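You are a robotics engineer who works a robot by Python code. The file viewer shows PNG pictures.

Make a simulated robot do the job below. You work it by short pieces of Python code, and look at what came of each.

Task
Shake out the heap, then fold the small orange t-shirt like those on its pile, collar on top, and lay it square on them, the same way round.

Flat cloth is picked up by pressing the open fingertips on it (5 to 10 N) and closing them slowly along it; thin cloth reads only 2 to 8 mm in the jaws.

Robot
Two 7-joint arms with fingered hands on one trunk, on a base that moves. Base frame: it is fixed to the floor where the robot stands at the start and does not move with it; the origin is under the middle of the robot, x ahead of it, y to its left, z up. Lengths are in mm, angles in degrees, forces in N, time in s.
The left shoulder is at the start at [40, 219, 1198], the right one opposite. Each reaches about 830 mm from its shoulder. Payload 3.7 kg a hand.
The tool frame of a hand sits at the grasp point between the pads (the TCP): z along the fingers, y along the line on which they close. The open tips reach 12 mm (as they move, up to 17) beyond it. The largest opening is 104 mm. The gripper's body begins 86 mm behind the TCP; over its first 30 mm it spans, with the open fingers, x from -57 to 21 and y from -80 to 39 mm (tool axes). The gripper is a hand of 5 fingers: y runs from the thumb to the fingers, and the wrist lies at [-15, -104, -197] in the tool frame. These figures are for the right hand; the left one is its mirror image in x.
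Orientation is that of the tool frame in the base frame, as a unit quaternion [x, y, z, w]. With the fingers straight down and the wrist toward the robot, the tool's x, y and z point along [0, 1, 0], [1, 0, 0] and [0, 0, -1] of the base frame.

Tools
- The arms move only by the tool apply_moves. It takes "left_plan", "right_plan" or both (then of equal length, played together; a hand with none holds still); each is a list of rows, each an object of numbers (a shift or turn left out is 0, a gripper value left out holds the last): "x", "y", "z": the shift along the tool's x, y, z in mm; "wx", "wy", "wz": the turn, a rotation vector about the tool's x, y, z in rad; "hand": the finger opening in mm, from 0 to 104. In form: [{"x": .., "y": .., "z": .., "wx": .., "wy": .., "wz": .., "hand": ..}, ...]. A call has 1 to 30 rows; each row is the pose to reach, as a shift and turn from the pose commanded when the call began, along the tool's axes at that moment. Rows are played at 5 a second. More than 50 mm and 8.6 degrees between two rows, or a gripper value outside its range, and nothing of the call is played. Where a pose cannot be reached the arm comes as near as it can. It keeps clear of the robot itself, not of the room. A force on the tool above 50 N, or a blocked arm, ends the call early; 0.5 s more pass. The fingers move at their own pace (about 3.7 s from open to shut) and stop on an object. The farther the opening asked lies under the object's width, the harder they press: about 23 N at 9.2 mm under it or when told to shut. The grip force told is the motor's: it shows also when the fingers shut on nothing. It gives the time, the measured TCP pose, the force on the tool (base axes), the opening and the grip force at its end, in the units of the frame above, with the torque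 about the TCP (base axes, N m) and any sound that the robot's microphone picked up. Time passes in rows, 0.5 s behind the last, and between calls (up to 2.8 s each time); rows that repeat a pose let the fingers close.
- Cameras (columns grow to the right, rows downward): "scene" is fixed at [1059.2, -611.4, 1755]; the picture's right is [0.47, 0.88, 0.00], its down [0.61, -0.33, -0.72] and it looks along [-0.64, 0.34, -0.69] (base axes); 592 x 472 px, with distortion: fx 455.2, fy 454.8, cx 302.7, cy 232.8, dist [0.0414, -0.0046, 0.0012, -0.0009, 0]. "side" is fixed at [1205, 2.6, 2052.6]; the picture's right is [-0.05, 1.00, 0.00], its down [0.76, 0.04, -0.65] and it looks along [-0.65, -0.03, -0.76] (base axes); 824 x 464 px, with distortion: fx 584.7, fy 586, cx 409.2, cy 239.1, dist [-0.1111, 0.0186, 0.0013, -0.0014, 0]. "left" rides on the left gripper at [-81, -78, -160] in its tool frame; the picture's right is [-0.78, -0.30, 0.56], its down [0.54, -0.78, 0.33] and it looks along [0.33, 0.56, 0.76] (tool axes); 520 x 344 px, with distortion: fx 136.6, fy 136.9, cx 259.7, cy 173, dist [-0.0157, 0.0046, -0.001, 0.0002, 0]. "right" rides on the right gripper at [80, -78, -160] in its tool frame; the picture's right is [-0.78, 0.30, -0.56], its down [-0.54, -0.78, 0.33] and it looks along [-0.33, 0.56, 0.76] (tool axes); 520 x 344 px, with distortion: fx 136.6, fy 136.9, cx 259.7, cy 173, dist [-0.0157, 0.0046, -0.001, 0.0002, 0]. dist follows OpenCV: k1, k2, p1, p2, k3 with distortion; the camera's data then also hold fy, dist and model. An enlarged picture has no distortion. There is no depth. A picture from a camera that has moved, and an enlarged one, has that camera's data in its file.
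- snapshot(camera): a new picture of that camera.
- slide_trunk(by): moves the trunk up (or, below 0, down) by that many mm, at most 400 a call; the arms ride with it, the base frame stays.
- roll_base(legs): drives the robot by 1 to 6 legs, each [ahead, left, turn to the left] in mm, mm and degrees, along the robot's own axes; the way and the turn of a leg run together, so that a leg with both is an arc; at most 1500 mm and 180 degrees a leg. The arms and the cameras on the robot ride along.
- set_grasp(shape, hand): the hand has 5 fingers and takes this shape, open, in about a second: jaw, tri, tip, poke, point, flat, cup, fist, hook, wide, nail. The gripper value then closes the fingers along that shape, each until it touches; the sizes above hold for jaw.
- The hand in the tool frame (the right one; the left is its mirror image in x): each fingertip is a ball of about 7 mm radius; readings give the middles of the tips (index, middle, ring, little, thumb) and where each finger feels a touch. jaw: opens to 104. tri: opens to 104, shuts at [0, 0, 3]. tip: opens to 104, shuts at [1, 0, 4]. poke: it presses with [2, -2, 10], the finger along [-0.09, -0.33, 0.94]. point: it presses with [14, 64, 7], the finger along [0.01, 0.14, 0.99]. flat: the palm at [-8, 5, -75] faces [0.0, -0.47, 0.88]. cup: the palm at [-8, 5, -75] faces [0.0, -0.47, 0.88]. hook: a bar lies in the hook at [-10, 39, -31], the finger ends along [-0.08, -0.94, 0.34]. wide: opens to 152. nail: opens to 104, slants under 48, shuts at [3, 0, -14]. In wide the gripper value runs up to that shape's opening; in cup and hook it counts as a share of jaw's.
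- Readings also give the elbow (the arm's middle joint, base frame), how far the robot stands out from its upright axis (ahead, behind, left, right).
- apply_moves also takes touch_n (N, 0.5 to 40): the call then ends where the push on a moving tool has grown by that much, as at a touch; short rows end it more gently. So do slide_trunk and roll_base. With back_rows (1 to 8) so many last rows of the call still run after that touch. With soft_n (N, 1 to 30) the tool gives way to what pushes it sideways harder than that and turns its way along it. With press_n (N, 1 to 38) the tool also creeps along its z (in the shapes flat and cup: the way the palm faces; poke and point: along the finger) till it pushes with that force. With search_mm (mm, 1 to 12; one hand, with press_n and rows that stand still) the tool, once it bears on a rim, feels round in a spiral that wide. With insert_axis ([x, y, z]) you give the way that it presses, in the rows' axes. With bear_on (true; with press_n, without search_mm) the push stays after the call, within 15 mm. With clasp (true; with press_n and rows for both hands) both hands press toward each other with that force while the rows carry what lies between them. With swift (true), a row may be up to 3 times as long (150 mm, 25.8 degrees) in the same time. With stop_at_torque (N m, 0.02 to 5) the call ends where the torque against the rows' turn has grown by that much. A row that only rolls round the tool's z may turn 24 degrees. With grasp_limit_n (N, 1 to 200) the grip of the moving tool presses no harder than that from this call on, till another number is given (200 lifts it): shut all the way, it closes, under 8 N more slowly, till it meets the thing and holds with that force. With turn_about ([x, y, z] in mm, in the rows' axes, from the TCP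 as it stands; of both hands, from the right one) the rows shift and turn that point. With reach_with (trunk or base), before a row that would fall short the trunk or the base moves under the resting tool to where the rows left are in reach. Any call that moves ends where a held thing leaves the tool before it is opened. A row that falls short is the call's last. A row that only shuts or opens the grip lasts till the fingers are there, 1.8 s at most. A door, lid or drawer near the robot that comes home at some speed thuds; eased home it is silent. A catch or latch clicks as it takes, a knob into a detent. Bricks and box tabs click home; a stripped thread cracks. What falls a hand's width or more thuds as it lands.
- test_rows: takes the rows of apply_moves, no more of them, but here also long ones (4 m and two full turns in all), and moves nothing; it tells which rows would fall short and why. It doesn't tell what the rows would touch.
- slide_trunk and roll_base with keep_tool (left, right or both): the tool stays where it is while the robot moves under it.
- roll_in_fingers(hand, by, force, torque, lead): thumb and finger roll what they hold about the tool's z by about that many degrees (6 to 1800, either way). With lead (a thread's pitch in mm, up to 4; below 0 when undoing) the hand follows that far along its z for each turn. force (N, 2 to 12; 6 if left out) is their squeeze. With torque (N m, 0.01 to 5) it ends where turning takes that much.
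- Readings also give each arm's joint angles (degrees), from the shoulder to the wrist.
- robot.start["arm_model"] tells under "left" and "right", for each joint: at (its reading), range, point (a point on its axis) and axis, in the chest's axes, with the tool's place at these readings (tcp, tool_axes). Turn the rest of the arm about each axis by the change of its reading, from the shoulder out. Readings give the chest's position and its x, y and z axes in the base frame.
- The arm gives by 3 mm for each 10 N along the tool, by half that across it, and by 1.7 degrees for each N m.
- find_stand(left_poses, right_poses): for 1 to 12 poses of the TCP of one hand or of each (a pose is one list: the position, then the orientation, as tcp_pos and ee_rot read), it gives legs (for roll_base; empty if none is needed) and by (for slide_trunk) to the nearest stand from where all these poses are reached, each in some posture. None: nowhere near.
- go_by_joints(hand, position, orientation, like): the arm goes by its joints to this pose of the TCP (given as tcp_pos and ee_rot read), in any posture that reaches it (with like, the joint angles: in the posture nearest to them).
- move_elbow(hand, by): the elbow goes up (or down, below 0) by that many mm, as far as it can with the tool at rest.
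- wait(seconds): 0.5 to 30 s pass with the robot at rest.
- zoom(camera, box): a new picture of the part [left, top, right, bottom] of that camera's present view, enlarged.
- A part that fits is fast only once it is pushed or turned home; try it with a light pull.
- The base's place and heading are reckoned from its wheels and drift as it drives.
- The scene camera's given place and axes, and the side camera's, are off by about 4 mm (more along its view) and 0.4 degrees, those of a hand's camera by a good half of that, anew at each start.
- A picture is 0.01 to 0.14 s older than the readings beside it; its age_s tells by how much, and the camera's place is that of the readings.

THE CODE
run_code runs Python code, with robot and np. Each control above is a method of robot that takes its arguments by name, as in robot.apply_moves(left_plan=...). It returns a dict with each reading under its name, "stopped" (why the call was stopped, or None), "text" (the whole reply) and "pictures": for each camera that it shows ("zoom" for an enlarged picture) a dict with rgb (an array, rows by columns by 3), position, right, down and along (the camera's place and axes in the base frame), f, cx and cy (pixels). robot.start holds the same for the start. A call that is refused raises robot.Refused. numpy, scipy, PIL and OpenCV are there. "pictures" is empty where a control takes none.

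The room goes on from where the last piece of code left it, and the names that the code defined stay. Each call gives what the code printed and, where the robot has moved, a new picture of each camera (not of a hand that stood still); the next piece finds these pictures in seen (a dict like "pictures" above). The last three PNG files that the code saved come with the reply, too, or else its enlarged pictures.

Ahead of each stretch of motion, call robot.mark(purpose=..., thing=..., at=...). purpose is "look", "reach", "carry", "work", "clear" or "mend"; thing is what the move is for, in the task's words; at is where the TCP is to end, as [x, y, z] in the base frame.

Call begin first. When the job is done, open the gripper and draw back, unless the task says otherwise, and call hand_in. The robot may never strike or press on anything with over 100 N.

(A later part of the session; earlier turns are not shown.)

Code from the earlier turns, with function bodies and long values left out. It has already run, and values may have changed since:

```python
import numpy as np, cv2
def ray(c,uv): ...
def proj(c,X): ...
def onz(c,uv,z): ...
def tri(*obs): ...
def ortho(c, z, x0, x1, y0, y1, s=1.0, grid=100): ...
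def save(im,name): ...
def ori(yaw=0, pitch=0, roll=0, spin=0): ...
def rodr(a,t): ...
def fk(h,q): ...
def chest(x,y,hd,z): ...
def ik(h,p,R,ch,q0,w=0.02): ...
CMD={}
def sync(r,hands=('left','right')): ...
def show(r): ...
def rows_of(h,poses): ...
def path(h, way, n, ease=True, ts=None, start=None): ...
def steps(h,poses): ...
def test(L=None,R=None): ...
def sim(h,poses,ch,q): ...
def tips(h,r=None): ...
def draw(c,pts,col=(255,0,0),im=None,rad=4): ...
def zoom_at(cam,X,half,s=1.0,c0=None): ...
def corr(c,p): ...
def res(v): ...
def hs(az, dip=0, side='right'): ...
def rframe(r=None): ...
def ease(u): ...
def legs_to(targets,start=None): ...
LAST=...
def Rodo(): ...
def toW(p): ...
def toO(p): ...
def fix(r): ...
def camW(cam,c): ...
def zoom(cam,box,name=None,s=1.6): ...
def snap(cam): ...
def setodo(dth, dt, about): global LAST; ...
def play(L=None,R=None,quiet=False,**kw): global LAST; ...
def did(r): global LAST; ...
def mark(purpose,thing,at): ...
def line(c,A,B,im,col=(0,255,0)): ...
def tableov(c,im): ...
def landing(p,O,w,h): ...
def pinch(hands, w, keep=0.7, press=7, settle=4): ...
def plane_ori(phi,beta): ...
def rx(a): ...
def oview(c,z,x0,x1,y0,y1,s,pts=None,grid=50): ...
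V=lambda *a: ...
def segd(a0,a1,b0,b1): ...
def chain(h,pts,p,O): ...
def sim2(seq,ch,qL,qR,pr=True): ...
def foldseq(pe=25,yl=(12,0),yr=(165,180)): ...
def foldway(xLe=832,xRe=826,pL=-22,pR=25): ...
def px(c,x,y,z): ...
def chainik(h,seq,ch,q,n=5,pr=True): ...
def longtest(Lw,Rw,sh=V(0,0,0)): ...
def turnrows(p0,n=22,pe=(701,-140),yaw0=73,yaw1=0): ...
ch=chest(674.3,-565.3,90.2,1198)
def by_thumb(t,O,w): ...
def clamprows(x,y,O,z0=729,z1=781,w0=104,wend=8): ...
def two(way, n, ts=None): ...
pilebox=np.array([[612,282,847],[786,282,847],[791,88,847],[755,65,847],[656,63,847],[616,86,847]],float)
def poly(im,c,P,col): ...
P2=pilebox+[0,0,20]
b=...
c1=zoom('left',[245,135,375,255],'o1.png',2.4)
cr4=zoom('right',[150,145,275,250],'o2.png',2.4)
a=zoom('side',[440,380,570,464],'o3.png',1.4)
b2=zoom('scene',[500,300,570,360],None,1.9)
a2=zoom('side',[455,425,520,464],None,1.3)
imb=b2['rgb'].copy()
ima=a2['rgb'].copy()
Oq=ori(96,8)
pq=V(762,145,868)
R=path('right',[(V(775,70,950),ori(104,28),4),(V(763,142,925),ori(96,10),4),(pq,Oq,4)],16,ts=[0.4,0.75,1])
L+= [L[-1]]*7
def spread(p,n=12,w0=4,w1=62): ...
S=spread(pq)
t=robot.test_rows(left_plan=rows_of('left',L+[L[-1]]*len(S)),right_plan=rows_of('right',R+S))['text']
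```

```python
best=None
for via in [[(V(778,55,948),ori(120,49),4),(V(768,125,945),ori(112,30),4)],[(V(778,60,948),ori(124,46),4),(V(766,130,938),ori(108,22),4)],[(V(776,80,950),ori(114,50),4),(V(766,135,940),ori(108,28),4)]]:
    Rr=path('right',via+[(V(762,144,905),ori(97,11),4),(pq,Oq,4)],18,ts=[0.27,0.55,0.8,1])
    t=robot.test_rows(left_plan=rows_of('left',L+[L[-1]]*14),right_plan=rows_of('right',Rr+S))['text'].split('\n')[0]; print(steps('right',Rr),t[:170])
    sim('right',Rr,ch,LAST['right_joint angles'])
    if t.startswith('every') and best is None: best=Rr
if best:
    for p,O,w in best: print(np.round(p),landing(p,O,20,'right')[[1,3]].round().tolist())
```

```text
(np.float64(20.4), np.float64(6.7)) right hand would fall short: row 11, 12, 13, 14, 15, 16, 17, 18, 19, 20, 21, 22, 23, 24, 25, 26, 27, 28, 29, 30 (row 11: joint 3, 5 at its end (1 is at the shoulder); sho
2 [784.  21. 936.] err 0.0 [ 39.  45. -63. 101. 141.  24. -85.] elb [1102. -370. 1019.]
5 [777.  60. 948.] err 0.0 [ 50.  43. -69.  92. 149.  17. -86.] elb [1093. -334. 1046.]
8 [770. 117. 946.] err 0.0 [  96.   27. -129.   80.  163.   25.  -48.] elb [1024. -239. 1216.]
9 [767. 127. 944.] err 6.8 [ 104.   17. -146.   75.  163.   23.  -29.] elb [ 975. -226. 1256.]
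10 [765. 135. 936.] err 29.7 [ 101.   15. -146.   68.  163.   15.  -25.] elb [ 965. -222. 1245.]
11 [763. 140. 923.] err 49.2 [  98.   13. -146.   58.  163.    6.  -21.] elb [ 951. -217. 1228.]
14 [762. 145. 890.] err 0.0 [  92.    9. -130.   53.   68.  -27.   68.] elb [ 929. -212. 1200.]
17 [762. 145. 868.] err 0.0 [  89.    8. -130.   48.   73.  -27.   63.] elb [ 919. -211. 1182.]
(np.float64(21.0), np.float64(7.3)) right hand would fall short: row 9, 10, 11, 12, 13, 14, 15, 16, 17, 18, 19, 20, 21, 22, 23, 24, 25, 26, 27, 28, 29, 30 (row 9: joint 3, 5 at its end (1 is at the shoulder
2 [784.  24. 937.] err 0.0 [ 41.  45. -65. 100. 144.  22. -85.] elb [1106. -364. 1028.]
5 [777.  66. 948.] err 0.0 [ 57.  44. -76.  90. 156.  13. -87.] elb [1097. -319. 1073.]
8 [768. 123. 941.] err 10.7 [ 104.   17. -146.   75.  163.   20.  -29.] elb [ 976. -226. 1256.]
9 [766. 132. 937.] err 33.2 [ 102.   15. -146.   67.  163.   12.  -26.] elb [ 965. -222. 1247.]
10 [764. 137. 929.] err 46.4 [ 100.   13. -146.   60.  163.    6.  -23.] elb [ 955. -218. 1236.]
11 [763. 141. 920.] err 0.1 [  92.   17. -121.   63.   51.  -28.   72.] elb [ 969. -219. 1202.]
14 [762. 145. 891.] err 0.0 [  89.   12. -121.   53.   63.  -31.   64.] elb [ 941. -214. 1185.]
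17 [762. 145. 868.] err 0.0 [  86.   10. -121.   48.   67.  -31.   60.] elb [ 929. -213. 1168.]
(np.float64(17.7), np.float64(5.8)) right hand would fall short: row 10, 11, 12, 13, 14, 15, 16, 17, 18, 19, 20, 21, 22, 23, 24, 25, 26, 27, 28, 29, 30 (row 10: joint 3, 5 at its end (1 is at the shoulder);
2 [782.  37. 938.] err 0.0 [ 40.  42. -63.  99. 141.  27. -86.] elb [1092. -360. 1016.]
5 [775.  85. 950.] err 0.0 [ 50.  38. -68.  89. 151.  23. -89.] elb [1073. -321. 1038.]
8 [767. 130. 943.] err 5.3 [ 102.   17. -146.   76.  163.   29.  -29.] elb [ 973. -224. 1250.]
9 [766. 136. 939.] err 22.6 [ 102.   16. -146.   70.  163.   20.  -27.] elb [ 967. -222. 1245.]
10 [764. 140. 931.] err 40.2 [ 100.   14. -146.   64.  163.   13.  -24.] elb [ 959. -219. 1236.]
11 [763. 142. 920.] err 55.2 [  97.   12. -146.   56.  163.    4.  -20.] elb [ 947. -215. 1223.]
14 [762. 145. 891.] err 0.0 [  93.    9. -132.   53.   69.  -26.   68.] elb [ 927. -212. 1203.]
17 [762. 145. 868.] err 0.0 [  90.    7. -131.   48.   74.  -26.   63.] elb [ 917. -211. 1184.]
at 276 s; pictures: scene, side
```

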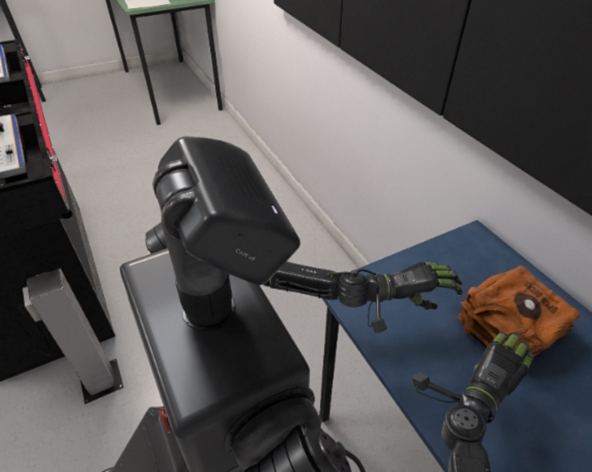

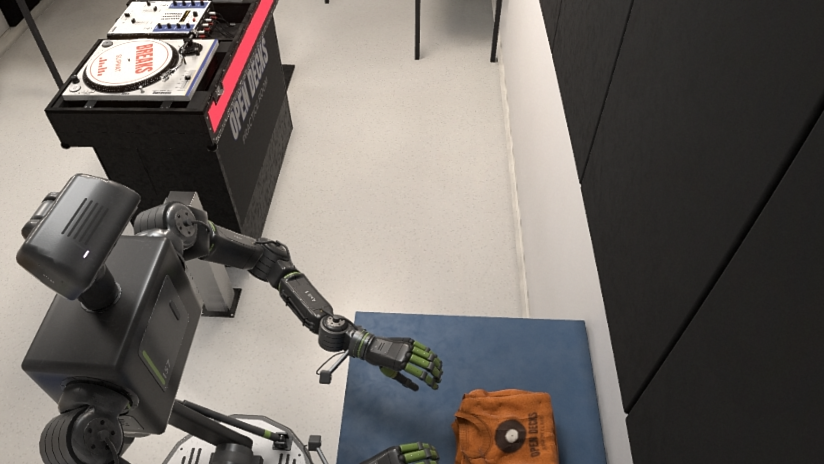

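```python
best=None
for via,ts_ in [([(V(780,35,940),ori(138,53),4),(V(768,105,950),ori(128,28),4)],[0.28,0.52,0.82,1]),([(V(780,40,942),ori(142,55),4),(V(768,110,948),ori(132,30),4)],[0.3,0.53,0.83,1]),([(V(778,55,945),ori(134,56),4),(V(768,118,946),ori(130,30),4)],[0.27,0.5,0.83,1])]:
    Rr=path('right',via+[(V(762,144,905),ori(100,11),4),(pq,Oq,4)],20,ts=ts_)
    t=robot.test_rows(left_plan=rows_of('left',L+[L[-1]]*8),right_plan=rows_of('right',Rr+S[2::3]))['text'].split('\n')[0]; print(steps('right',Rr),t[:170])
    sim('right',Rr,ch,LAST['right_joint angles'])
    if t.startswith('every') and best is None: best=Rr
if best:
    for p,O,w in best: print(np.round(p),landing(p,O,20,'right')[[1,3]].round().tolist())
```

```text
(np.float64(22.0), np.float64(7.1)) every row is in reach
2 [786.   7. 927.] err 0.0 [ 31.  45. -54. 100. 128.  13. -76.] elb [1104. -393. 1003.]
5 [781.  30. 939.] err 0.0 [ 30.  36. -38.  86. 129. -19. -84.] elb [1070. -381.  979.]
8 [772.  82. 948.] err 0.0 [ 73.  41. -93.  79. 132.  -1. -52.] elb [1085. -285. 1125.]
11 [765. 124. 941.] err 0.0 [ 103.   19. -141.   70.  163.    7.  -35.] elb [ 982. -227. 1252.]
12 [764. 133. 931.] err 14.7 [ 102.   14. -146.   64.  163.    5.  -26.] elb [ 957. -220. 1248.]
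14 [762. 144. 908.] err 0.0 [  90.   15. -119.   57.   61.  -28.   61.] elb [ 959. -217. 1192.]
17 [762. 145. 881.] err 0.0 [  87.   12. -119.   51.   65.  -31.   60.] elb [ 939. -214. 1175.]
19 [762. 145. 868.] err 0.0 [  86.   10. -119.   48.   66.  -31.   59.] elb [ 930. -214. 1166.]
(np.float64(23.1), np.float64(7.8)) every row is in reach
2 [786.   7. 928.] err 0.0 [ 30.  44. -52.  99. 126.  11. -75.] elb [1101. -397.  997.]
5 [782.  31. 940.] err 0.0 [ 63.  47. -93.  83.  58.  26.  14.] elb [1112. -321. 1095.]
8 [773.  84. 947.] err 0.0 [  81.   39. -108.   75.   52.   15.   35.] elb [1077. -273. 1153.]
11 [765. 126. 941.] err 0.0 [  91.   28. -118.   68.   55.   -7.   50.] elb [1023. -238. 1196.]
14 [762. 143. 910.] err 0.0 [  89.   17. -116.   58.   59.  -28.   59.] elb [ 967. -219. 1187.]
17 [762. 145. 882.] err 0.0 [  86.   12. -116.   51.   63.  -32.   59.] elb [ 942. -215. 1171.]
19 [762. 145. 868.] err 0.0 [  85.   11. -116.   48.   64.  -32.   58.] elb [ 933. -215. 1161.]
(np.float64(19.7), np.float64(7.3)) every row is in reach
2 [784.  17. 932.] err 0.0 [ 32.  43. -54.  98. 127.  13. -76.] elb [1097. -388.  999.]
5 [779.  51. 945.] err 0.0 [ 29.  31. -33.  82. 128. -19. -86.] elb [1046. -375.  966.]
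8 [770. 105. 946.] err 0.0 [ 68.  37. -83.  72. 122.  -7. -48.] elb [1068. -280. 1102.]
11 [765. 132. 937.] err 0.0 [ 101.   18. -141.   67.  149.    6.  -22.] elb [ 979. -225. 1242.]
12 [763. 138. 929.] err 9.5 [ 101.   13. -146.   63.  163.    5.  -26.] elb [ 955. -219. 1245.]
13 [763. 141. 919.] err 31.9 [  98.   12. -146.   56.  163.    0.  -23.] elb [ 944. -216. 1229.]
14 [762. 143. 910.] err 0.1 [  96.   12. -133.   58.   65.  -21.   69.] elb [ 945. -215. 1218.]
17 [762. 145. 883.] err 0.0 [  92.    8. -132.   51.   73.  -25.   65.] elb [ 924. -211. 1198.]
19 [762. 145. 868.] err 0.0 [  90.    7. -132.   48.   74.  -26.   63.] elb [ 916. -211. 1186.]
[787.  -1. 921.] [[792.0, 17.0, 931.0], [791.0, -8.0, 906.0]]
[787.   2. 924.] [[790.0, 19.0, 935.0], [790.0, -5.0, 909.0]]
[786.   7. 927.] [[788.0, 24.0, 938.0], [790.0, -0.0, 912.0]]
[784.  13. 931.] [[785.0, 30.0, 942.0], [789.0, 6.0, 916.0]]
[783.  21. 935.] [[782.0, 38.0, 946.0], [788.0, 15.0, 920.0]]
[781.  30. 939.] [[779.0, 48.0, 950.0], [787.0, 25.0, 923.0]]
[779.  42. 942.] [[776.0, 60.0, 952.0], [785.0, 36.0, 927.0]]
[775.  61. 945.] [[773.0, 80.0, 954.0], [782.0, 53.0, 931.0]]
[772.  82. 948.] [[769.0, 102.0, 955.0], [779.0, 74.0, 936.0]]
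[769. 101. 950.] [[767.0, 121.0, 955.0], [777.0, 91.0, 939.0]]
[767. 113. 948.] [[766.0, 133.0, 952.0], [774.0, 101.0, 938.0]]
[765. 124. 941.] [[767.0, 145.0, 944.0], [772.0, 111.0, 932.0]]
[764. 133. 931.] [[767.0, 154.0, 932.0], [769.0, 119.0, 923.0]]
[763. 140. 919.] [[768.0, 160.0, 920.0], [767.0, 125.0, 912.0]]
[762. 144. 908.] [[769.0, 163.0, 908.0], [765.0, 128.0, 902.0]]
[762. 144. 899.] [[770.0, 163.0, 898.0], [765.0, 128.0, 893.0]]
[762. 145. 890.] [[770.0, 163.0, 889.0], [764.0, 129.0, 884.0]]
[762. 145. 881.] [[771.0, 164.0, 880.0], [764.0, 129.0, 876.0]]
[762. 145. 874.] [[771.0, 164.0, 872.0], [764.0, 129.0, 868.0]]
[762. 145. 868.] [[771.0, 163.0, 866.0], [764.0, 129.0, 863.0]]
at 276 s; pictures: scene, side
```

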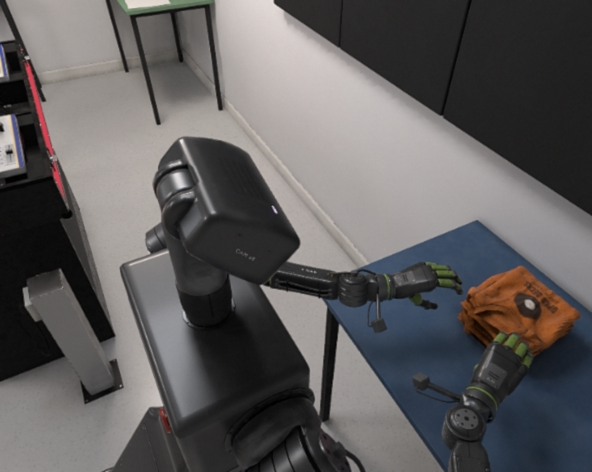

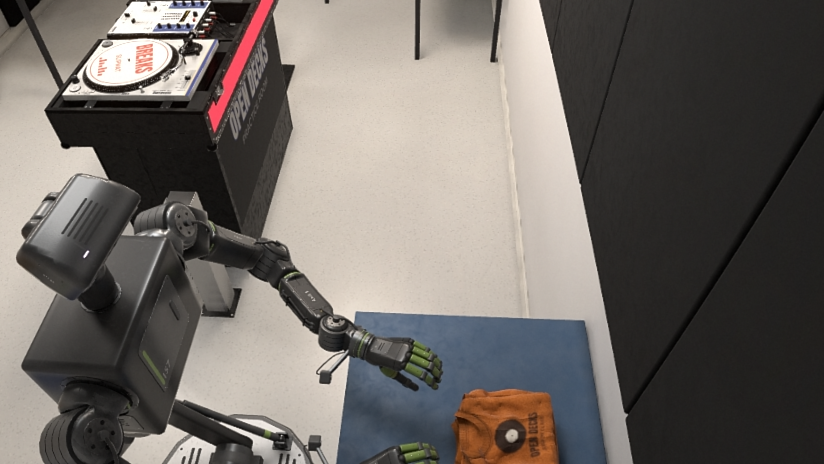

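```python
Rr=path('right',[(V(780,40,944),ori(142,55),4),(V(768,108,956),ori(132,30),4),(V(761,143,922),ori(97,9),4)],17,ts=[0.35,0.63,1])
Ll=L[:9]+[L[8]]*8
t=robot.test_rows(left_plan=rows_of('left',Ll),right_plan=rows_of('right',Rr))['text'].split('\n')[0]; print(steps('right',Rr),t[:170])
if t.startswith('every') and steps('right',Rr)[1]<8.6:
    mark('reach','small orange t-shirt (pleat at the right shoulder)',[761,144,868])
    r=play(L=Ll,R=Rr)
    cr4=zoom('right',[170,150,320,290],None,2.2); b=zoom('scene',[440,240,592,385],'o2.png',1.8)
    lp=landing(V(761,144,884),Oq,4,'right')
    save(draw(cr4,lp,(0,255,0),rad=10),'o1.png')
    save(oview(cr4,880,600,840,30,300,3,lp),'o3.png')
```

```text
(np.float64(21.9), np.float64(7.6)) every row is in reach
t 280.1 stopped None base [674.2, -565.3, 90.2] chest z 1198.6 out [760.0, 320.0, 510.0, 370.0]
  left [584.2, -80.2, 965.6] F [0.1, -0.8, -0.2] w 55.0 g 0.1 q [25.5, 45.4, -51.8, 128.8, -14.4, -47.1, 62.2] elb [240.0, -414.0, 993.0]
  right [760.3, 143.5, 922.7] F [0.4, 0.4, -0.2] w 4.2 g 0.0 q [72.2, 16.1, -73.7, 58.1, 40.3, -52.7, 42.6] elb [963.0, -229.0, 1110.0]
   ["left joints allow a turn about the tool's z of: [310.0, -100.0]", "right joints allow a turn about the tool's z of: [60.0, -50.0]"]
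at 280 s; pictures: scene, right, left, side, o2.png, o1.png, o3.png
```

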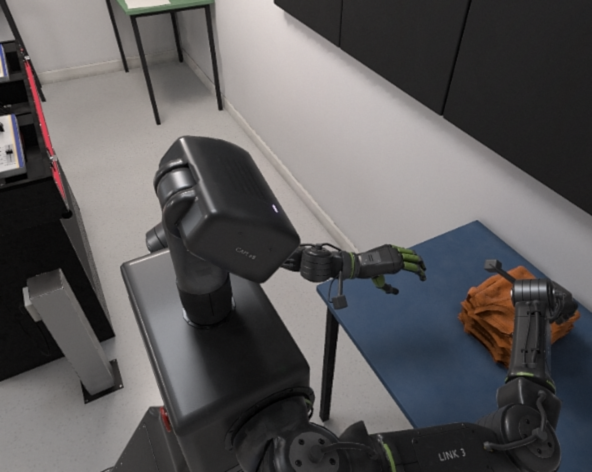

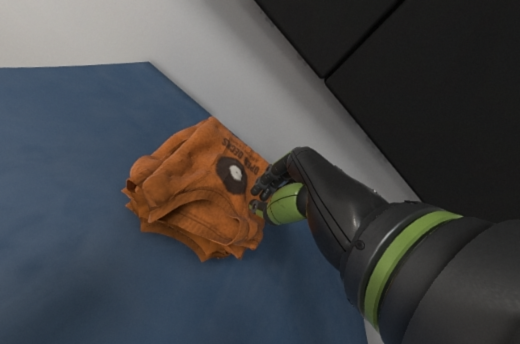

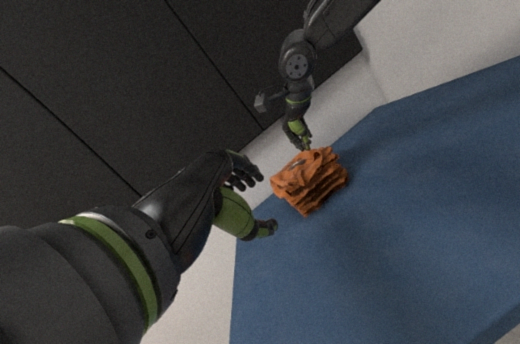

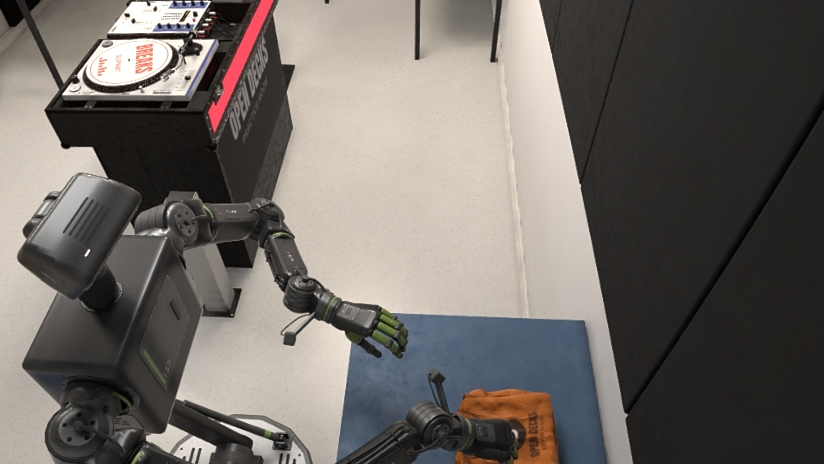

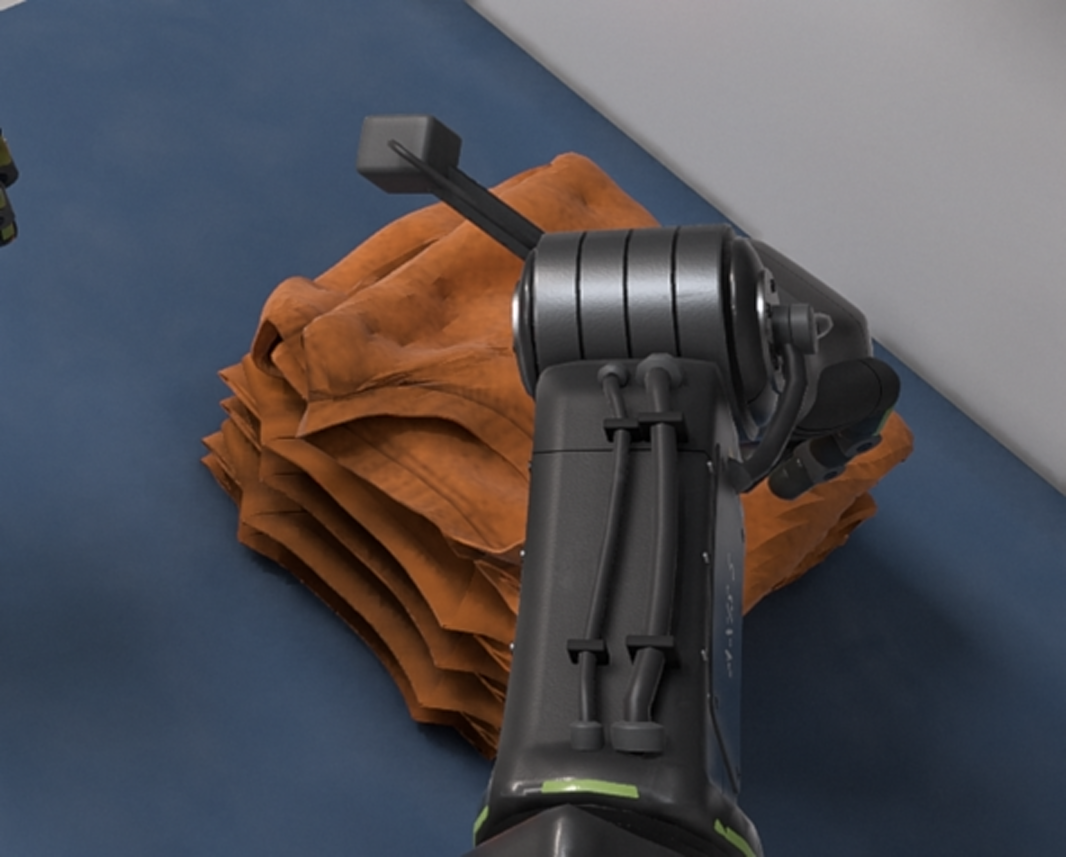

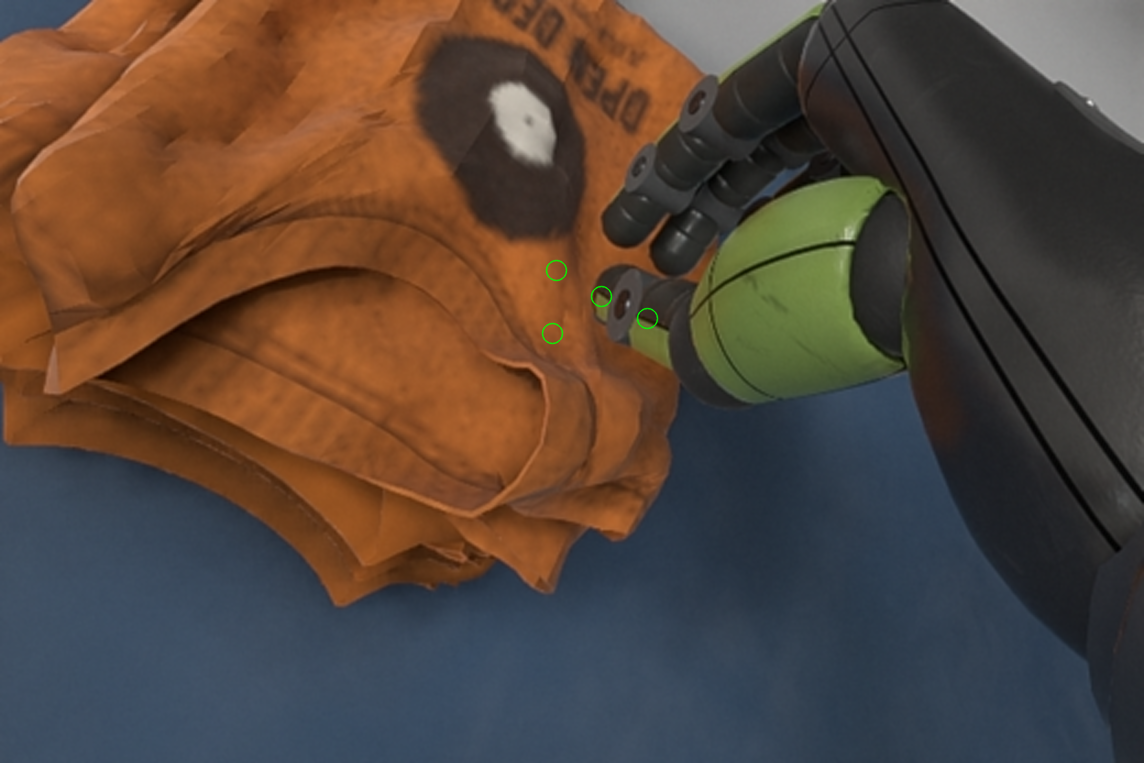

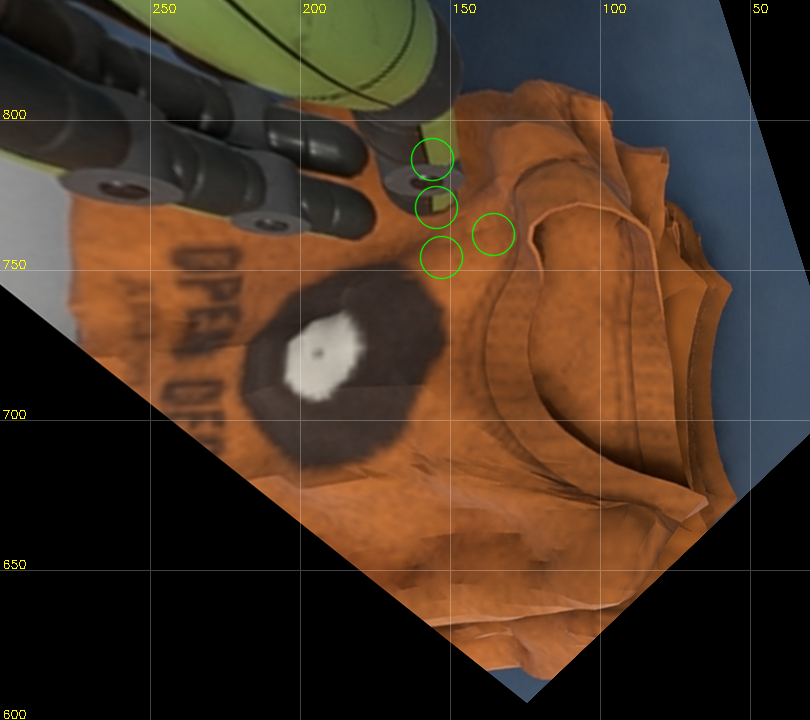

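```python
pq=V(763,144,872)
r=play(R=path('right',[(pq,Oq,4)],6),quiet=True); print(r['right_force'])
mark('work','small orange t-shirt (smooth the right shoulder)',[765,117,870])
S=[(pq,Oq,4)]*3+spread(pq,n=12,w1=60)
r=play(R=S,press_n=4)
print(tips('right').round())
cr4=zoom('right',[150,140,320,290],'o1.png',2.2); c1=zoom('left',[255,120,365,230],'o2.png',2.2)
```

```text
[0.0, 0.6, 0.1]
   right off plan by 17.3
t 285.8 stopped None base [674.2, -565.3, 90.2] chest z 1198.6 out [760.0, 320.0, 510.0, 340.0]
  left [584.1, -80.2, 965.5] F [0.0, -0.6, -0.2] w 55.0 g 0.0 q [25.5, 45.4, -51.8, 128.7, -14.3, -47.0, 62.2] elb [240.0, -414.0, 993.0]
  right [766.1, 118.7, 857.4] F [0.4, 0.2, 0.6] w 62.7 g 10.3 q [68.8, 12.0, -72.4, 48.4, 46.9, -55.2, 34.8] elb [941.0, -231.0, 1091.0]
   ["right joints allow a turn about the tool's z of: [50.0, -40.0]"]
[[756. 159. 852.]
 [773. 156. 852.]
 [790. 156. 856.]
 [805. 160. 869.]
 [770.  80. 856.]]
at 286 s; pictures: scene, right, side, o1.png, o2.png
```

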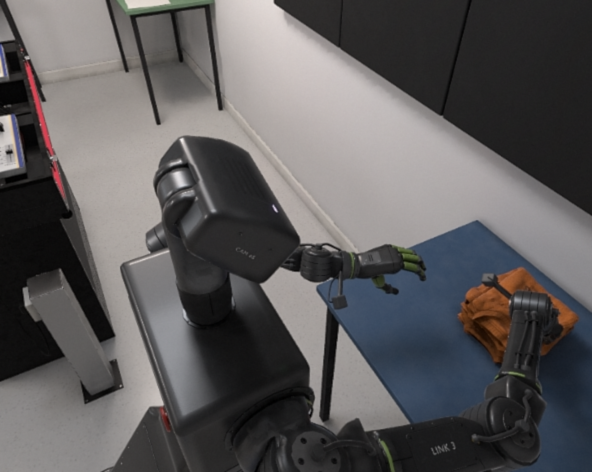

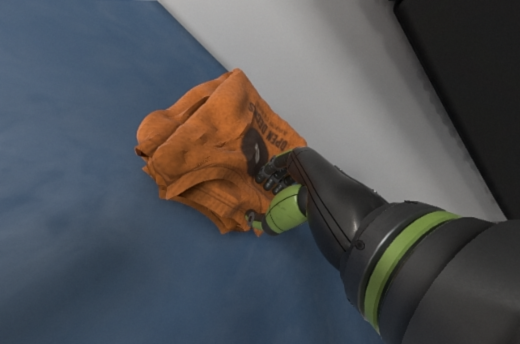

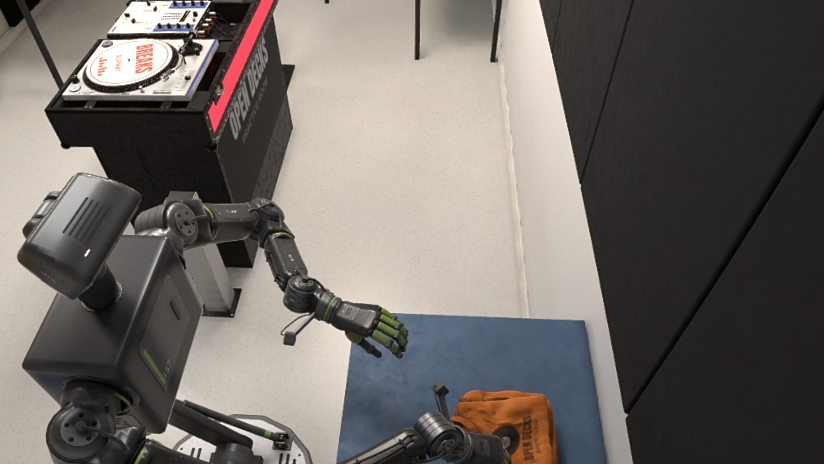

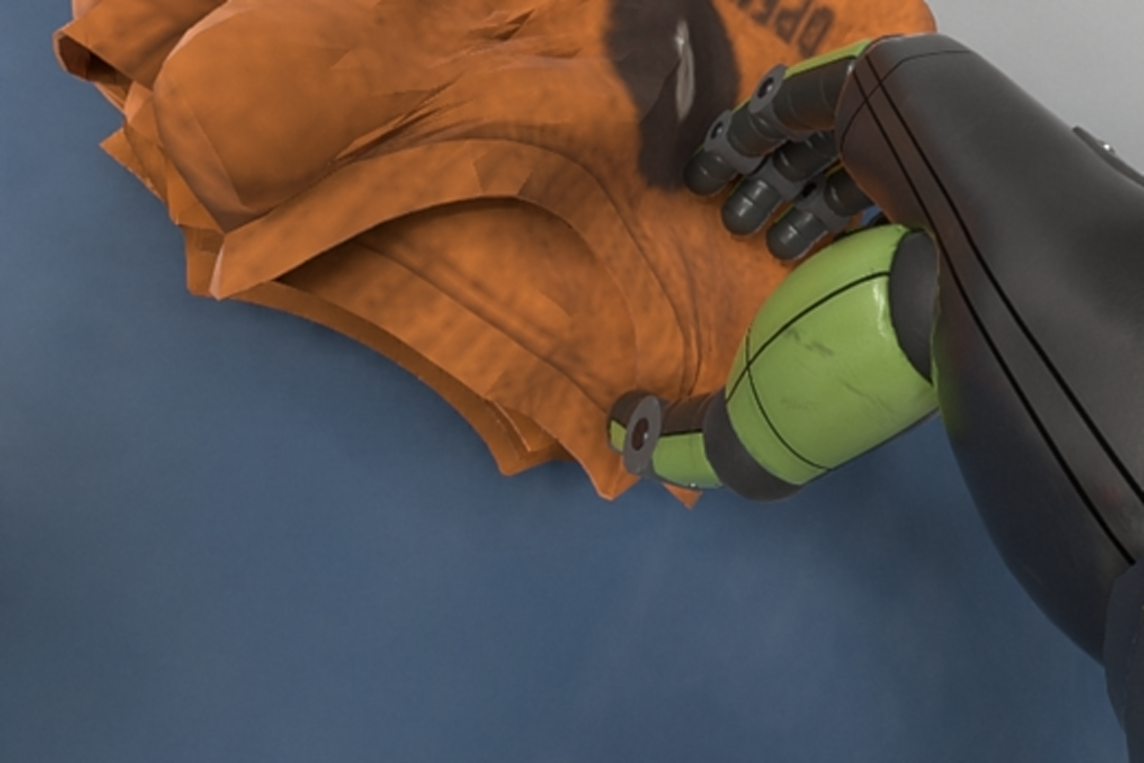

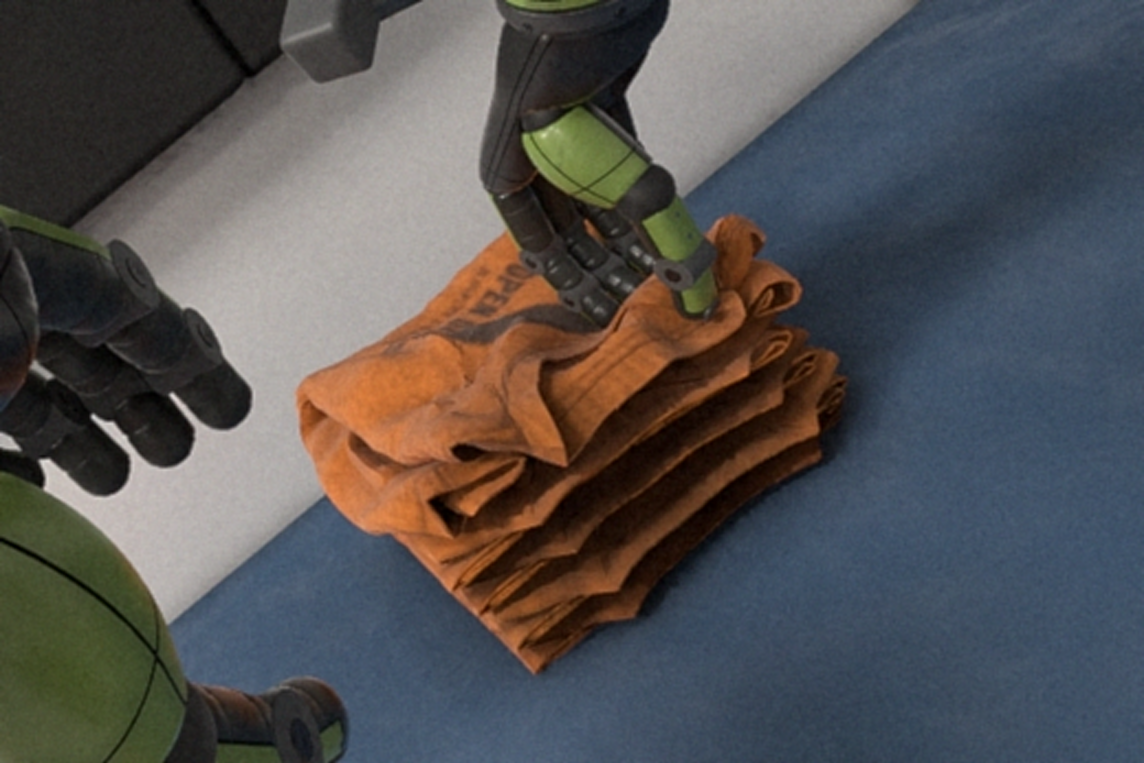

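```python
sync(LAST); pr,Or=CMD['right']
R=path('right',[(pr+V(0,-1,55),Or,62),(V(800,50,975),ori(100,2),62),(V(900,-60,985),ori(104,6),62)],14,ts=[0.3,0.6,1])
t=robot.test_rows(right_plan=rows_of('right',R))['text'].split('\n')[0]; print(t[:170])
if t.startswith('every'):
    mark('clear','small orange t-shirt (hands clear)',R[-1][0])
    r=play(R=R)
    b=zoom('scene',[440,240,592,385],'o1.png',1.8); a=zoom('side',[430,370,580,464],None,1.4)
    save(poly(poly(a['rgb'].copy(),a,pilebox,(0,255,0)),a,P2,(0,255,255)),'o2.png')
    c1=zoom('left',[255,120,365,230],'o3.png',2.2)
```

```text
every row is in reach
t 291.1 stopped None base [674.2, -565.3, 90.2] chest z 1198.1 out [570.0, 320.0, 510.0, 560.0]
  left [585.0, -80.6, 965.6] F [0.1, -0.7, -0.4] w 55.0 g 0.1 q [25.7, 45.4, -51.8, 128.6, -14.1, -47.0, 62.1] elb [240.0, -414.0, 993.0]
  right [900.8, -60.9, 985.7] F [0.4, 0.2, 0.0] w 60.2 g 0.2 q [63.7, 61.5, -63.2, 117.4, 53.0, -64.8, 42.3] elb [1163.0, -372.0, 1133.0]
   ["right joints allow a turn about the tool's z of: [130.0, -200.0]"]
at 291 s; pictures: scene, right, side, o1.png, o2.png, o3.png
```

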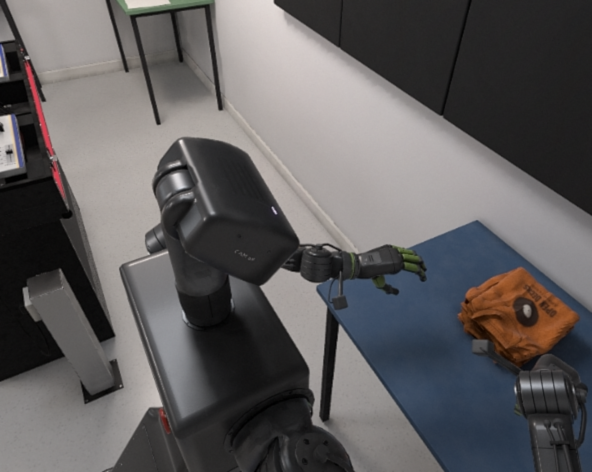

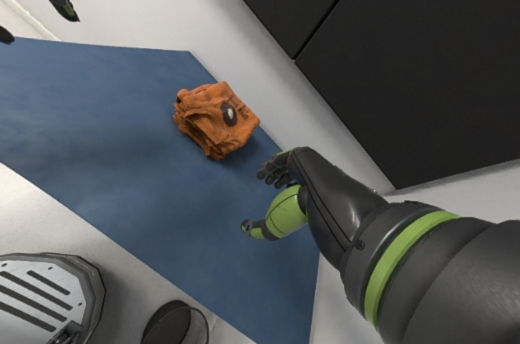

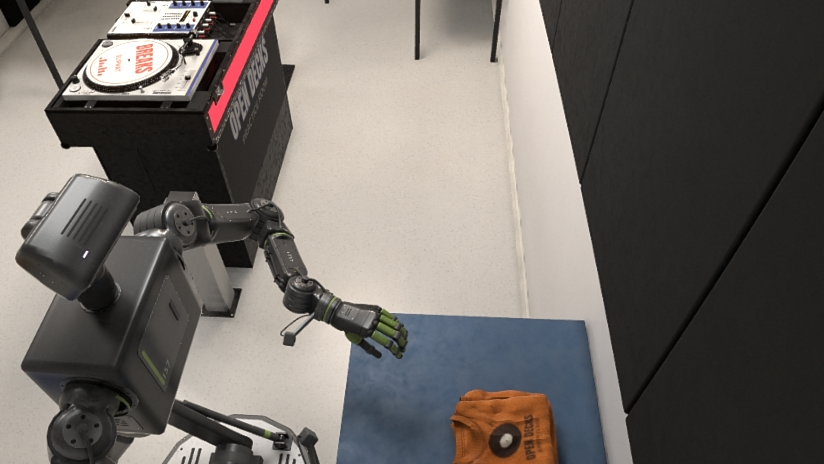

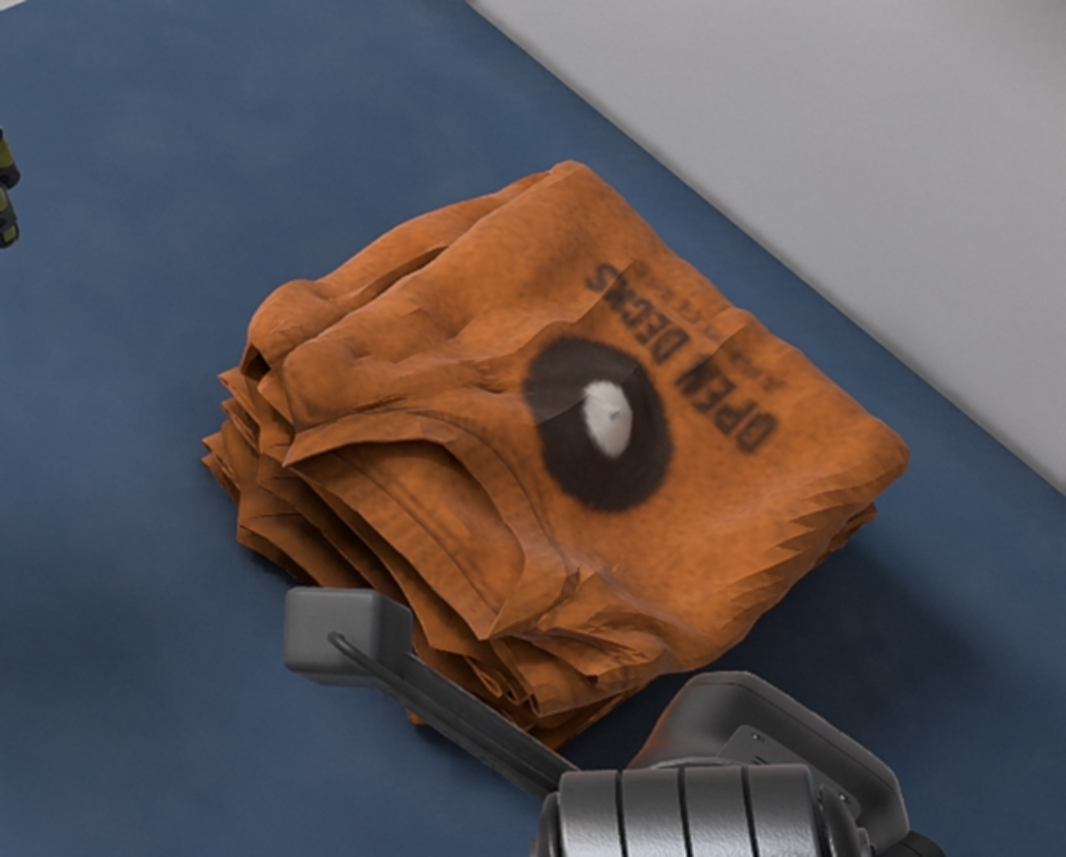

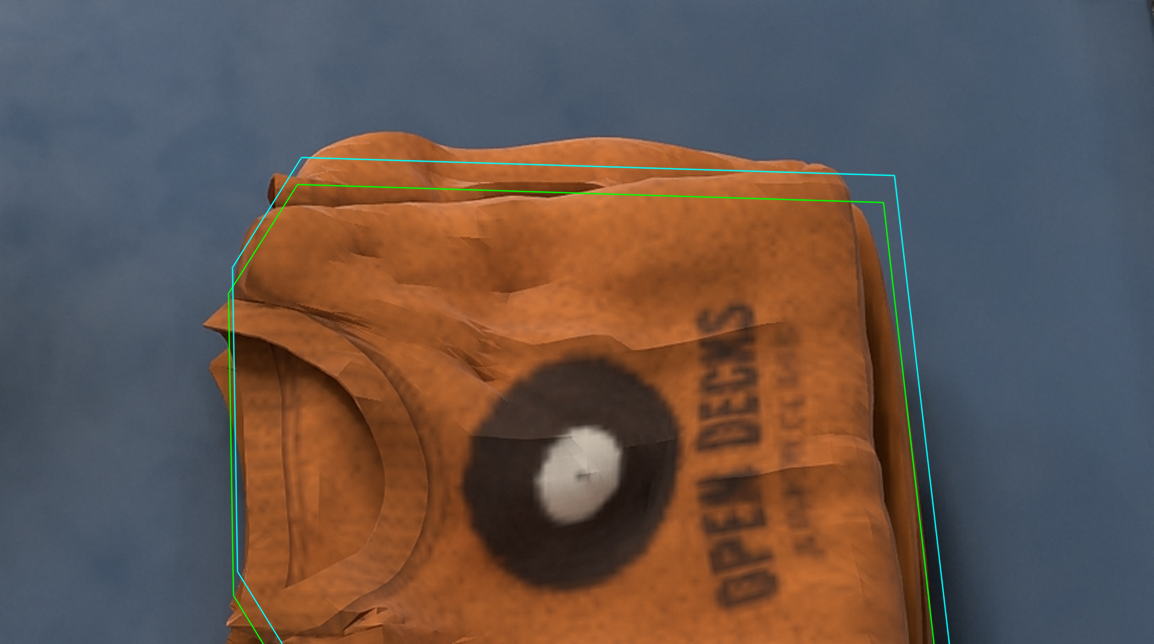

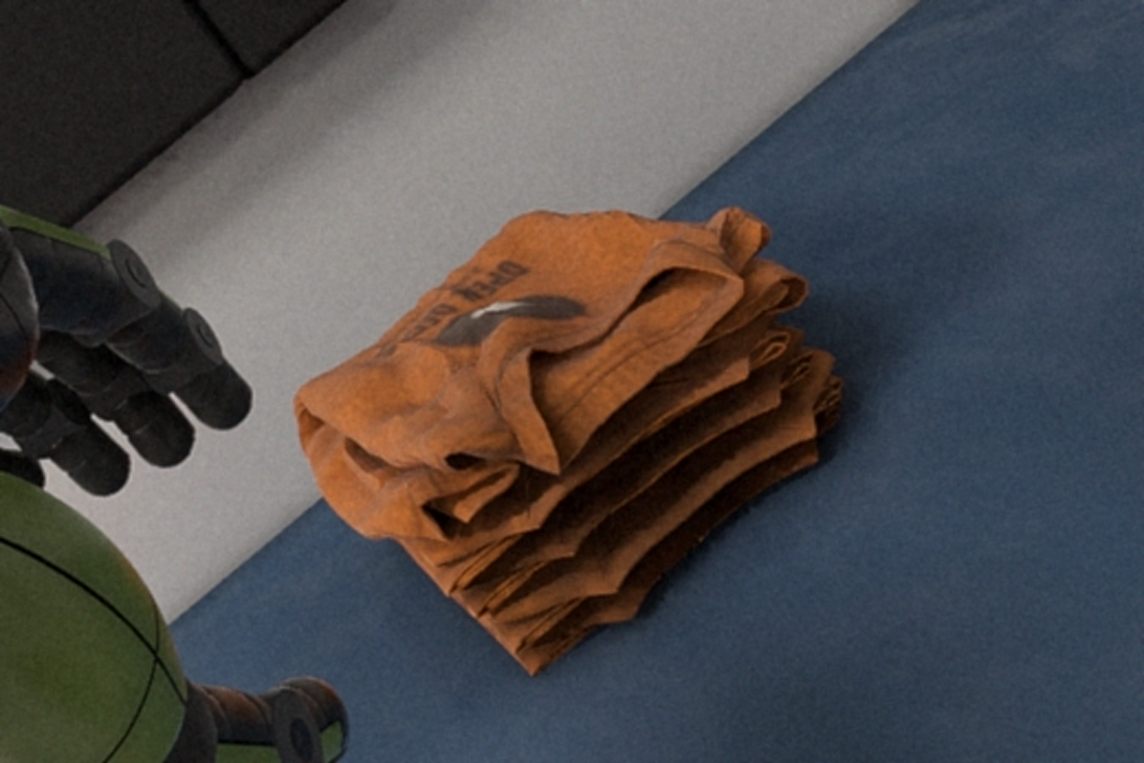

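```python
cr4=zoom('right',[160,70,290,175],None,2.2)
save(poly(poly(cr4['rgb'].copy(),cr4,pilebox,(0,255,0)),cr4,P2,(0,255,255)),'o2.png')
def ov2(c,z):
    im=oview(c,z,580,840,30,310,2.0)
    pts=np.array([[(310-p[1])*2,(840-p[0])*2] for p in pilebox]).astype(np.int32); cv2.polylines(im,[pts],True,(0,255,0),1,cv2.LINE_AA); return im
save(np.hstack([ov2(a,868),ov2(b,868)]),'o1.png')
for nm,obs in [('print',[(a,(586,474)),(b,(614,415))]),('L tip',[(a,(203,324)),(b,(283,466))]),('R tip',[(a,(230,605)),(b,(487,639))]),('far L corner',[(a,(838,172)),(b,(570,160))]),('O',[(a,(748,585)),(b,(756,432))]),('S',[(a,(725,318)),(b,(603,278))])]:
    print(nm,tri(*obs))
save(cr4['rgb'],'o3.png')
```

```text
print (array([725.4, 172.2, 881.7]), [[0.0, 2.5], [-1.3, -1.6]])
L tip (array([673. ,  54.2, 859.4]), [[0.0, 1.5], [-0.9, -1.0]])
R tip (array([768.8,  62.8, 865.6]), [[-0.9, 12.2], [-5.5, -8.7]])
far L corner (array([620.5, 259.7, 884.7]), [[0.1, -0.5], [-0.1, 0.4]])
O (array([755.7, 220.3, 876.9]), [[0.0, 3.7], [-1.9, -2.4]])
S (array([675. , 218.2, 887.5]), [[0.1, 2.8], [-1.4, -1.8]])
at 291 s; pictures: o2.png, o1.png, o3.png
```

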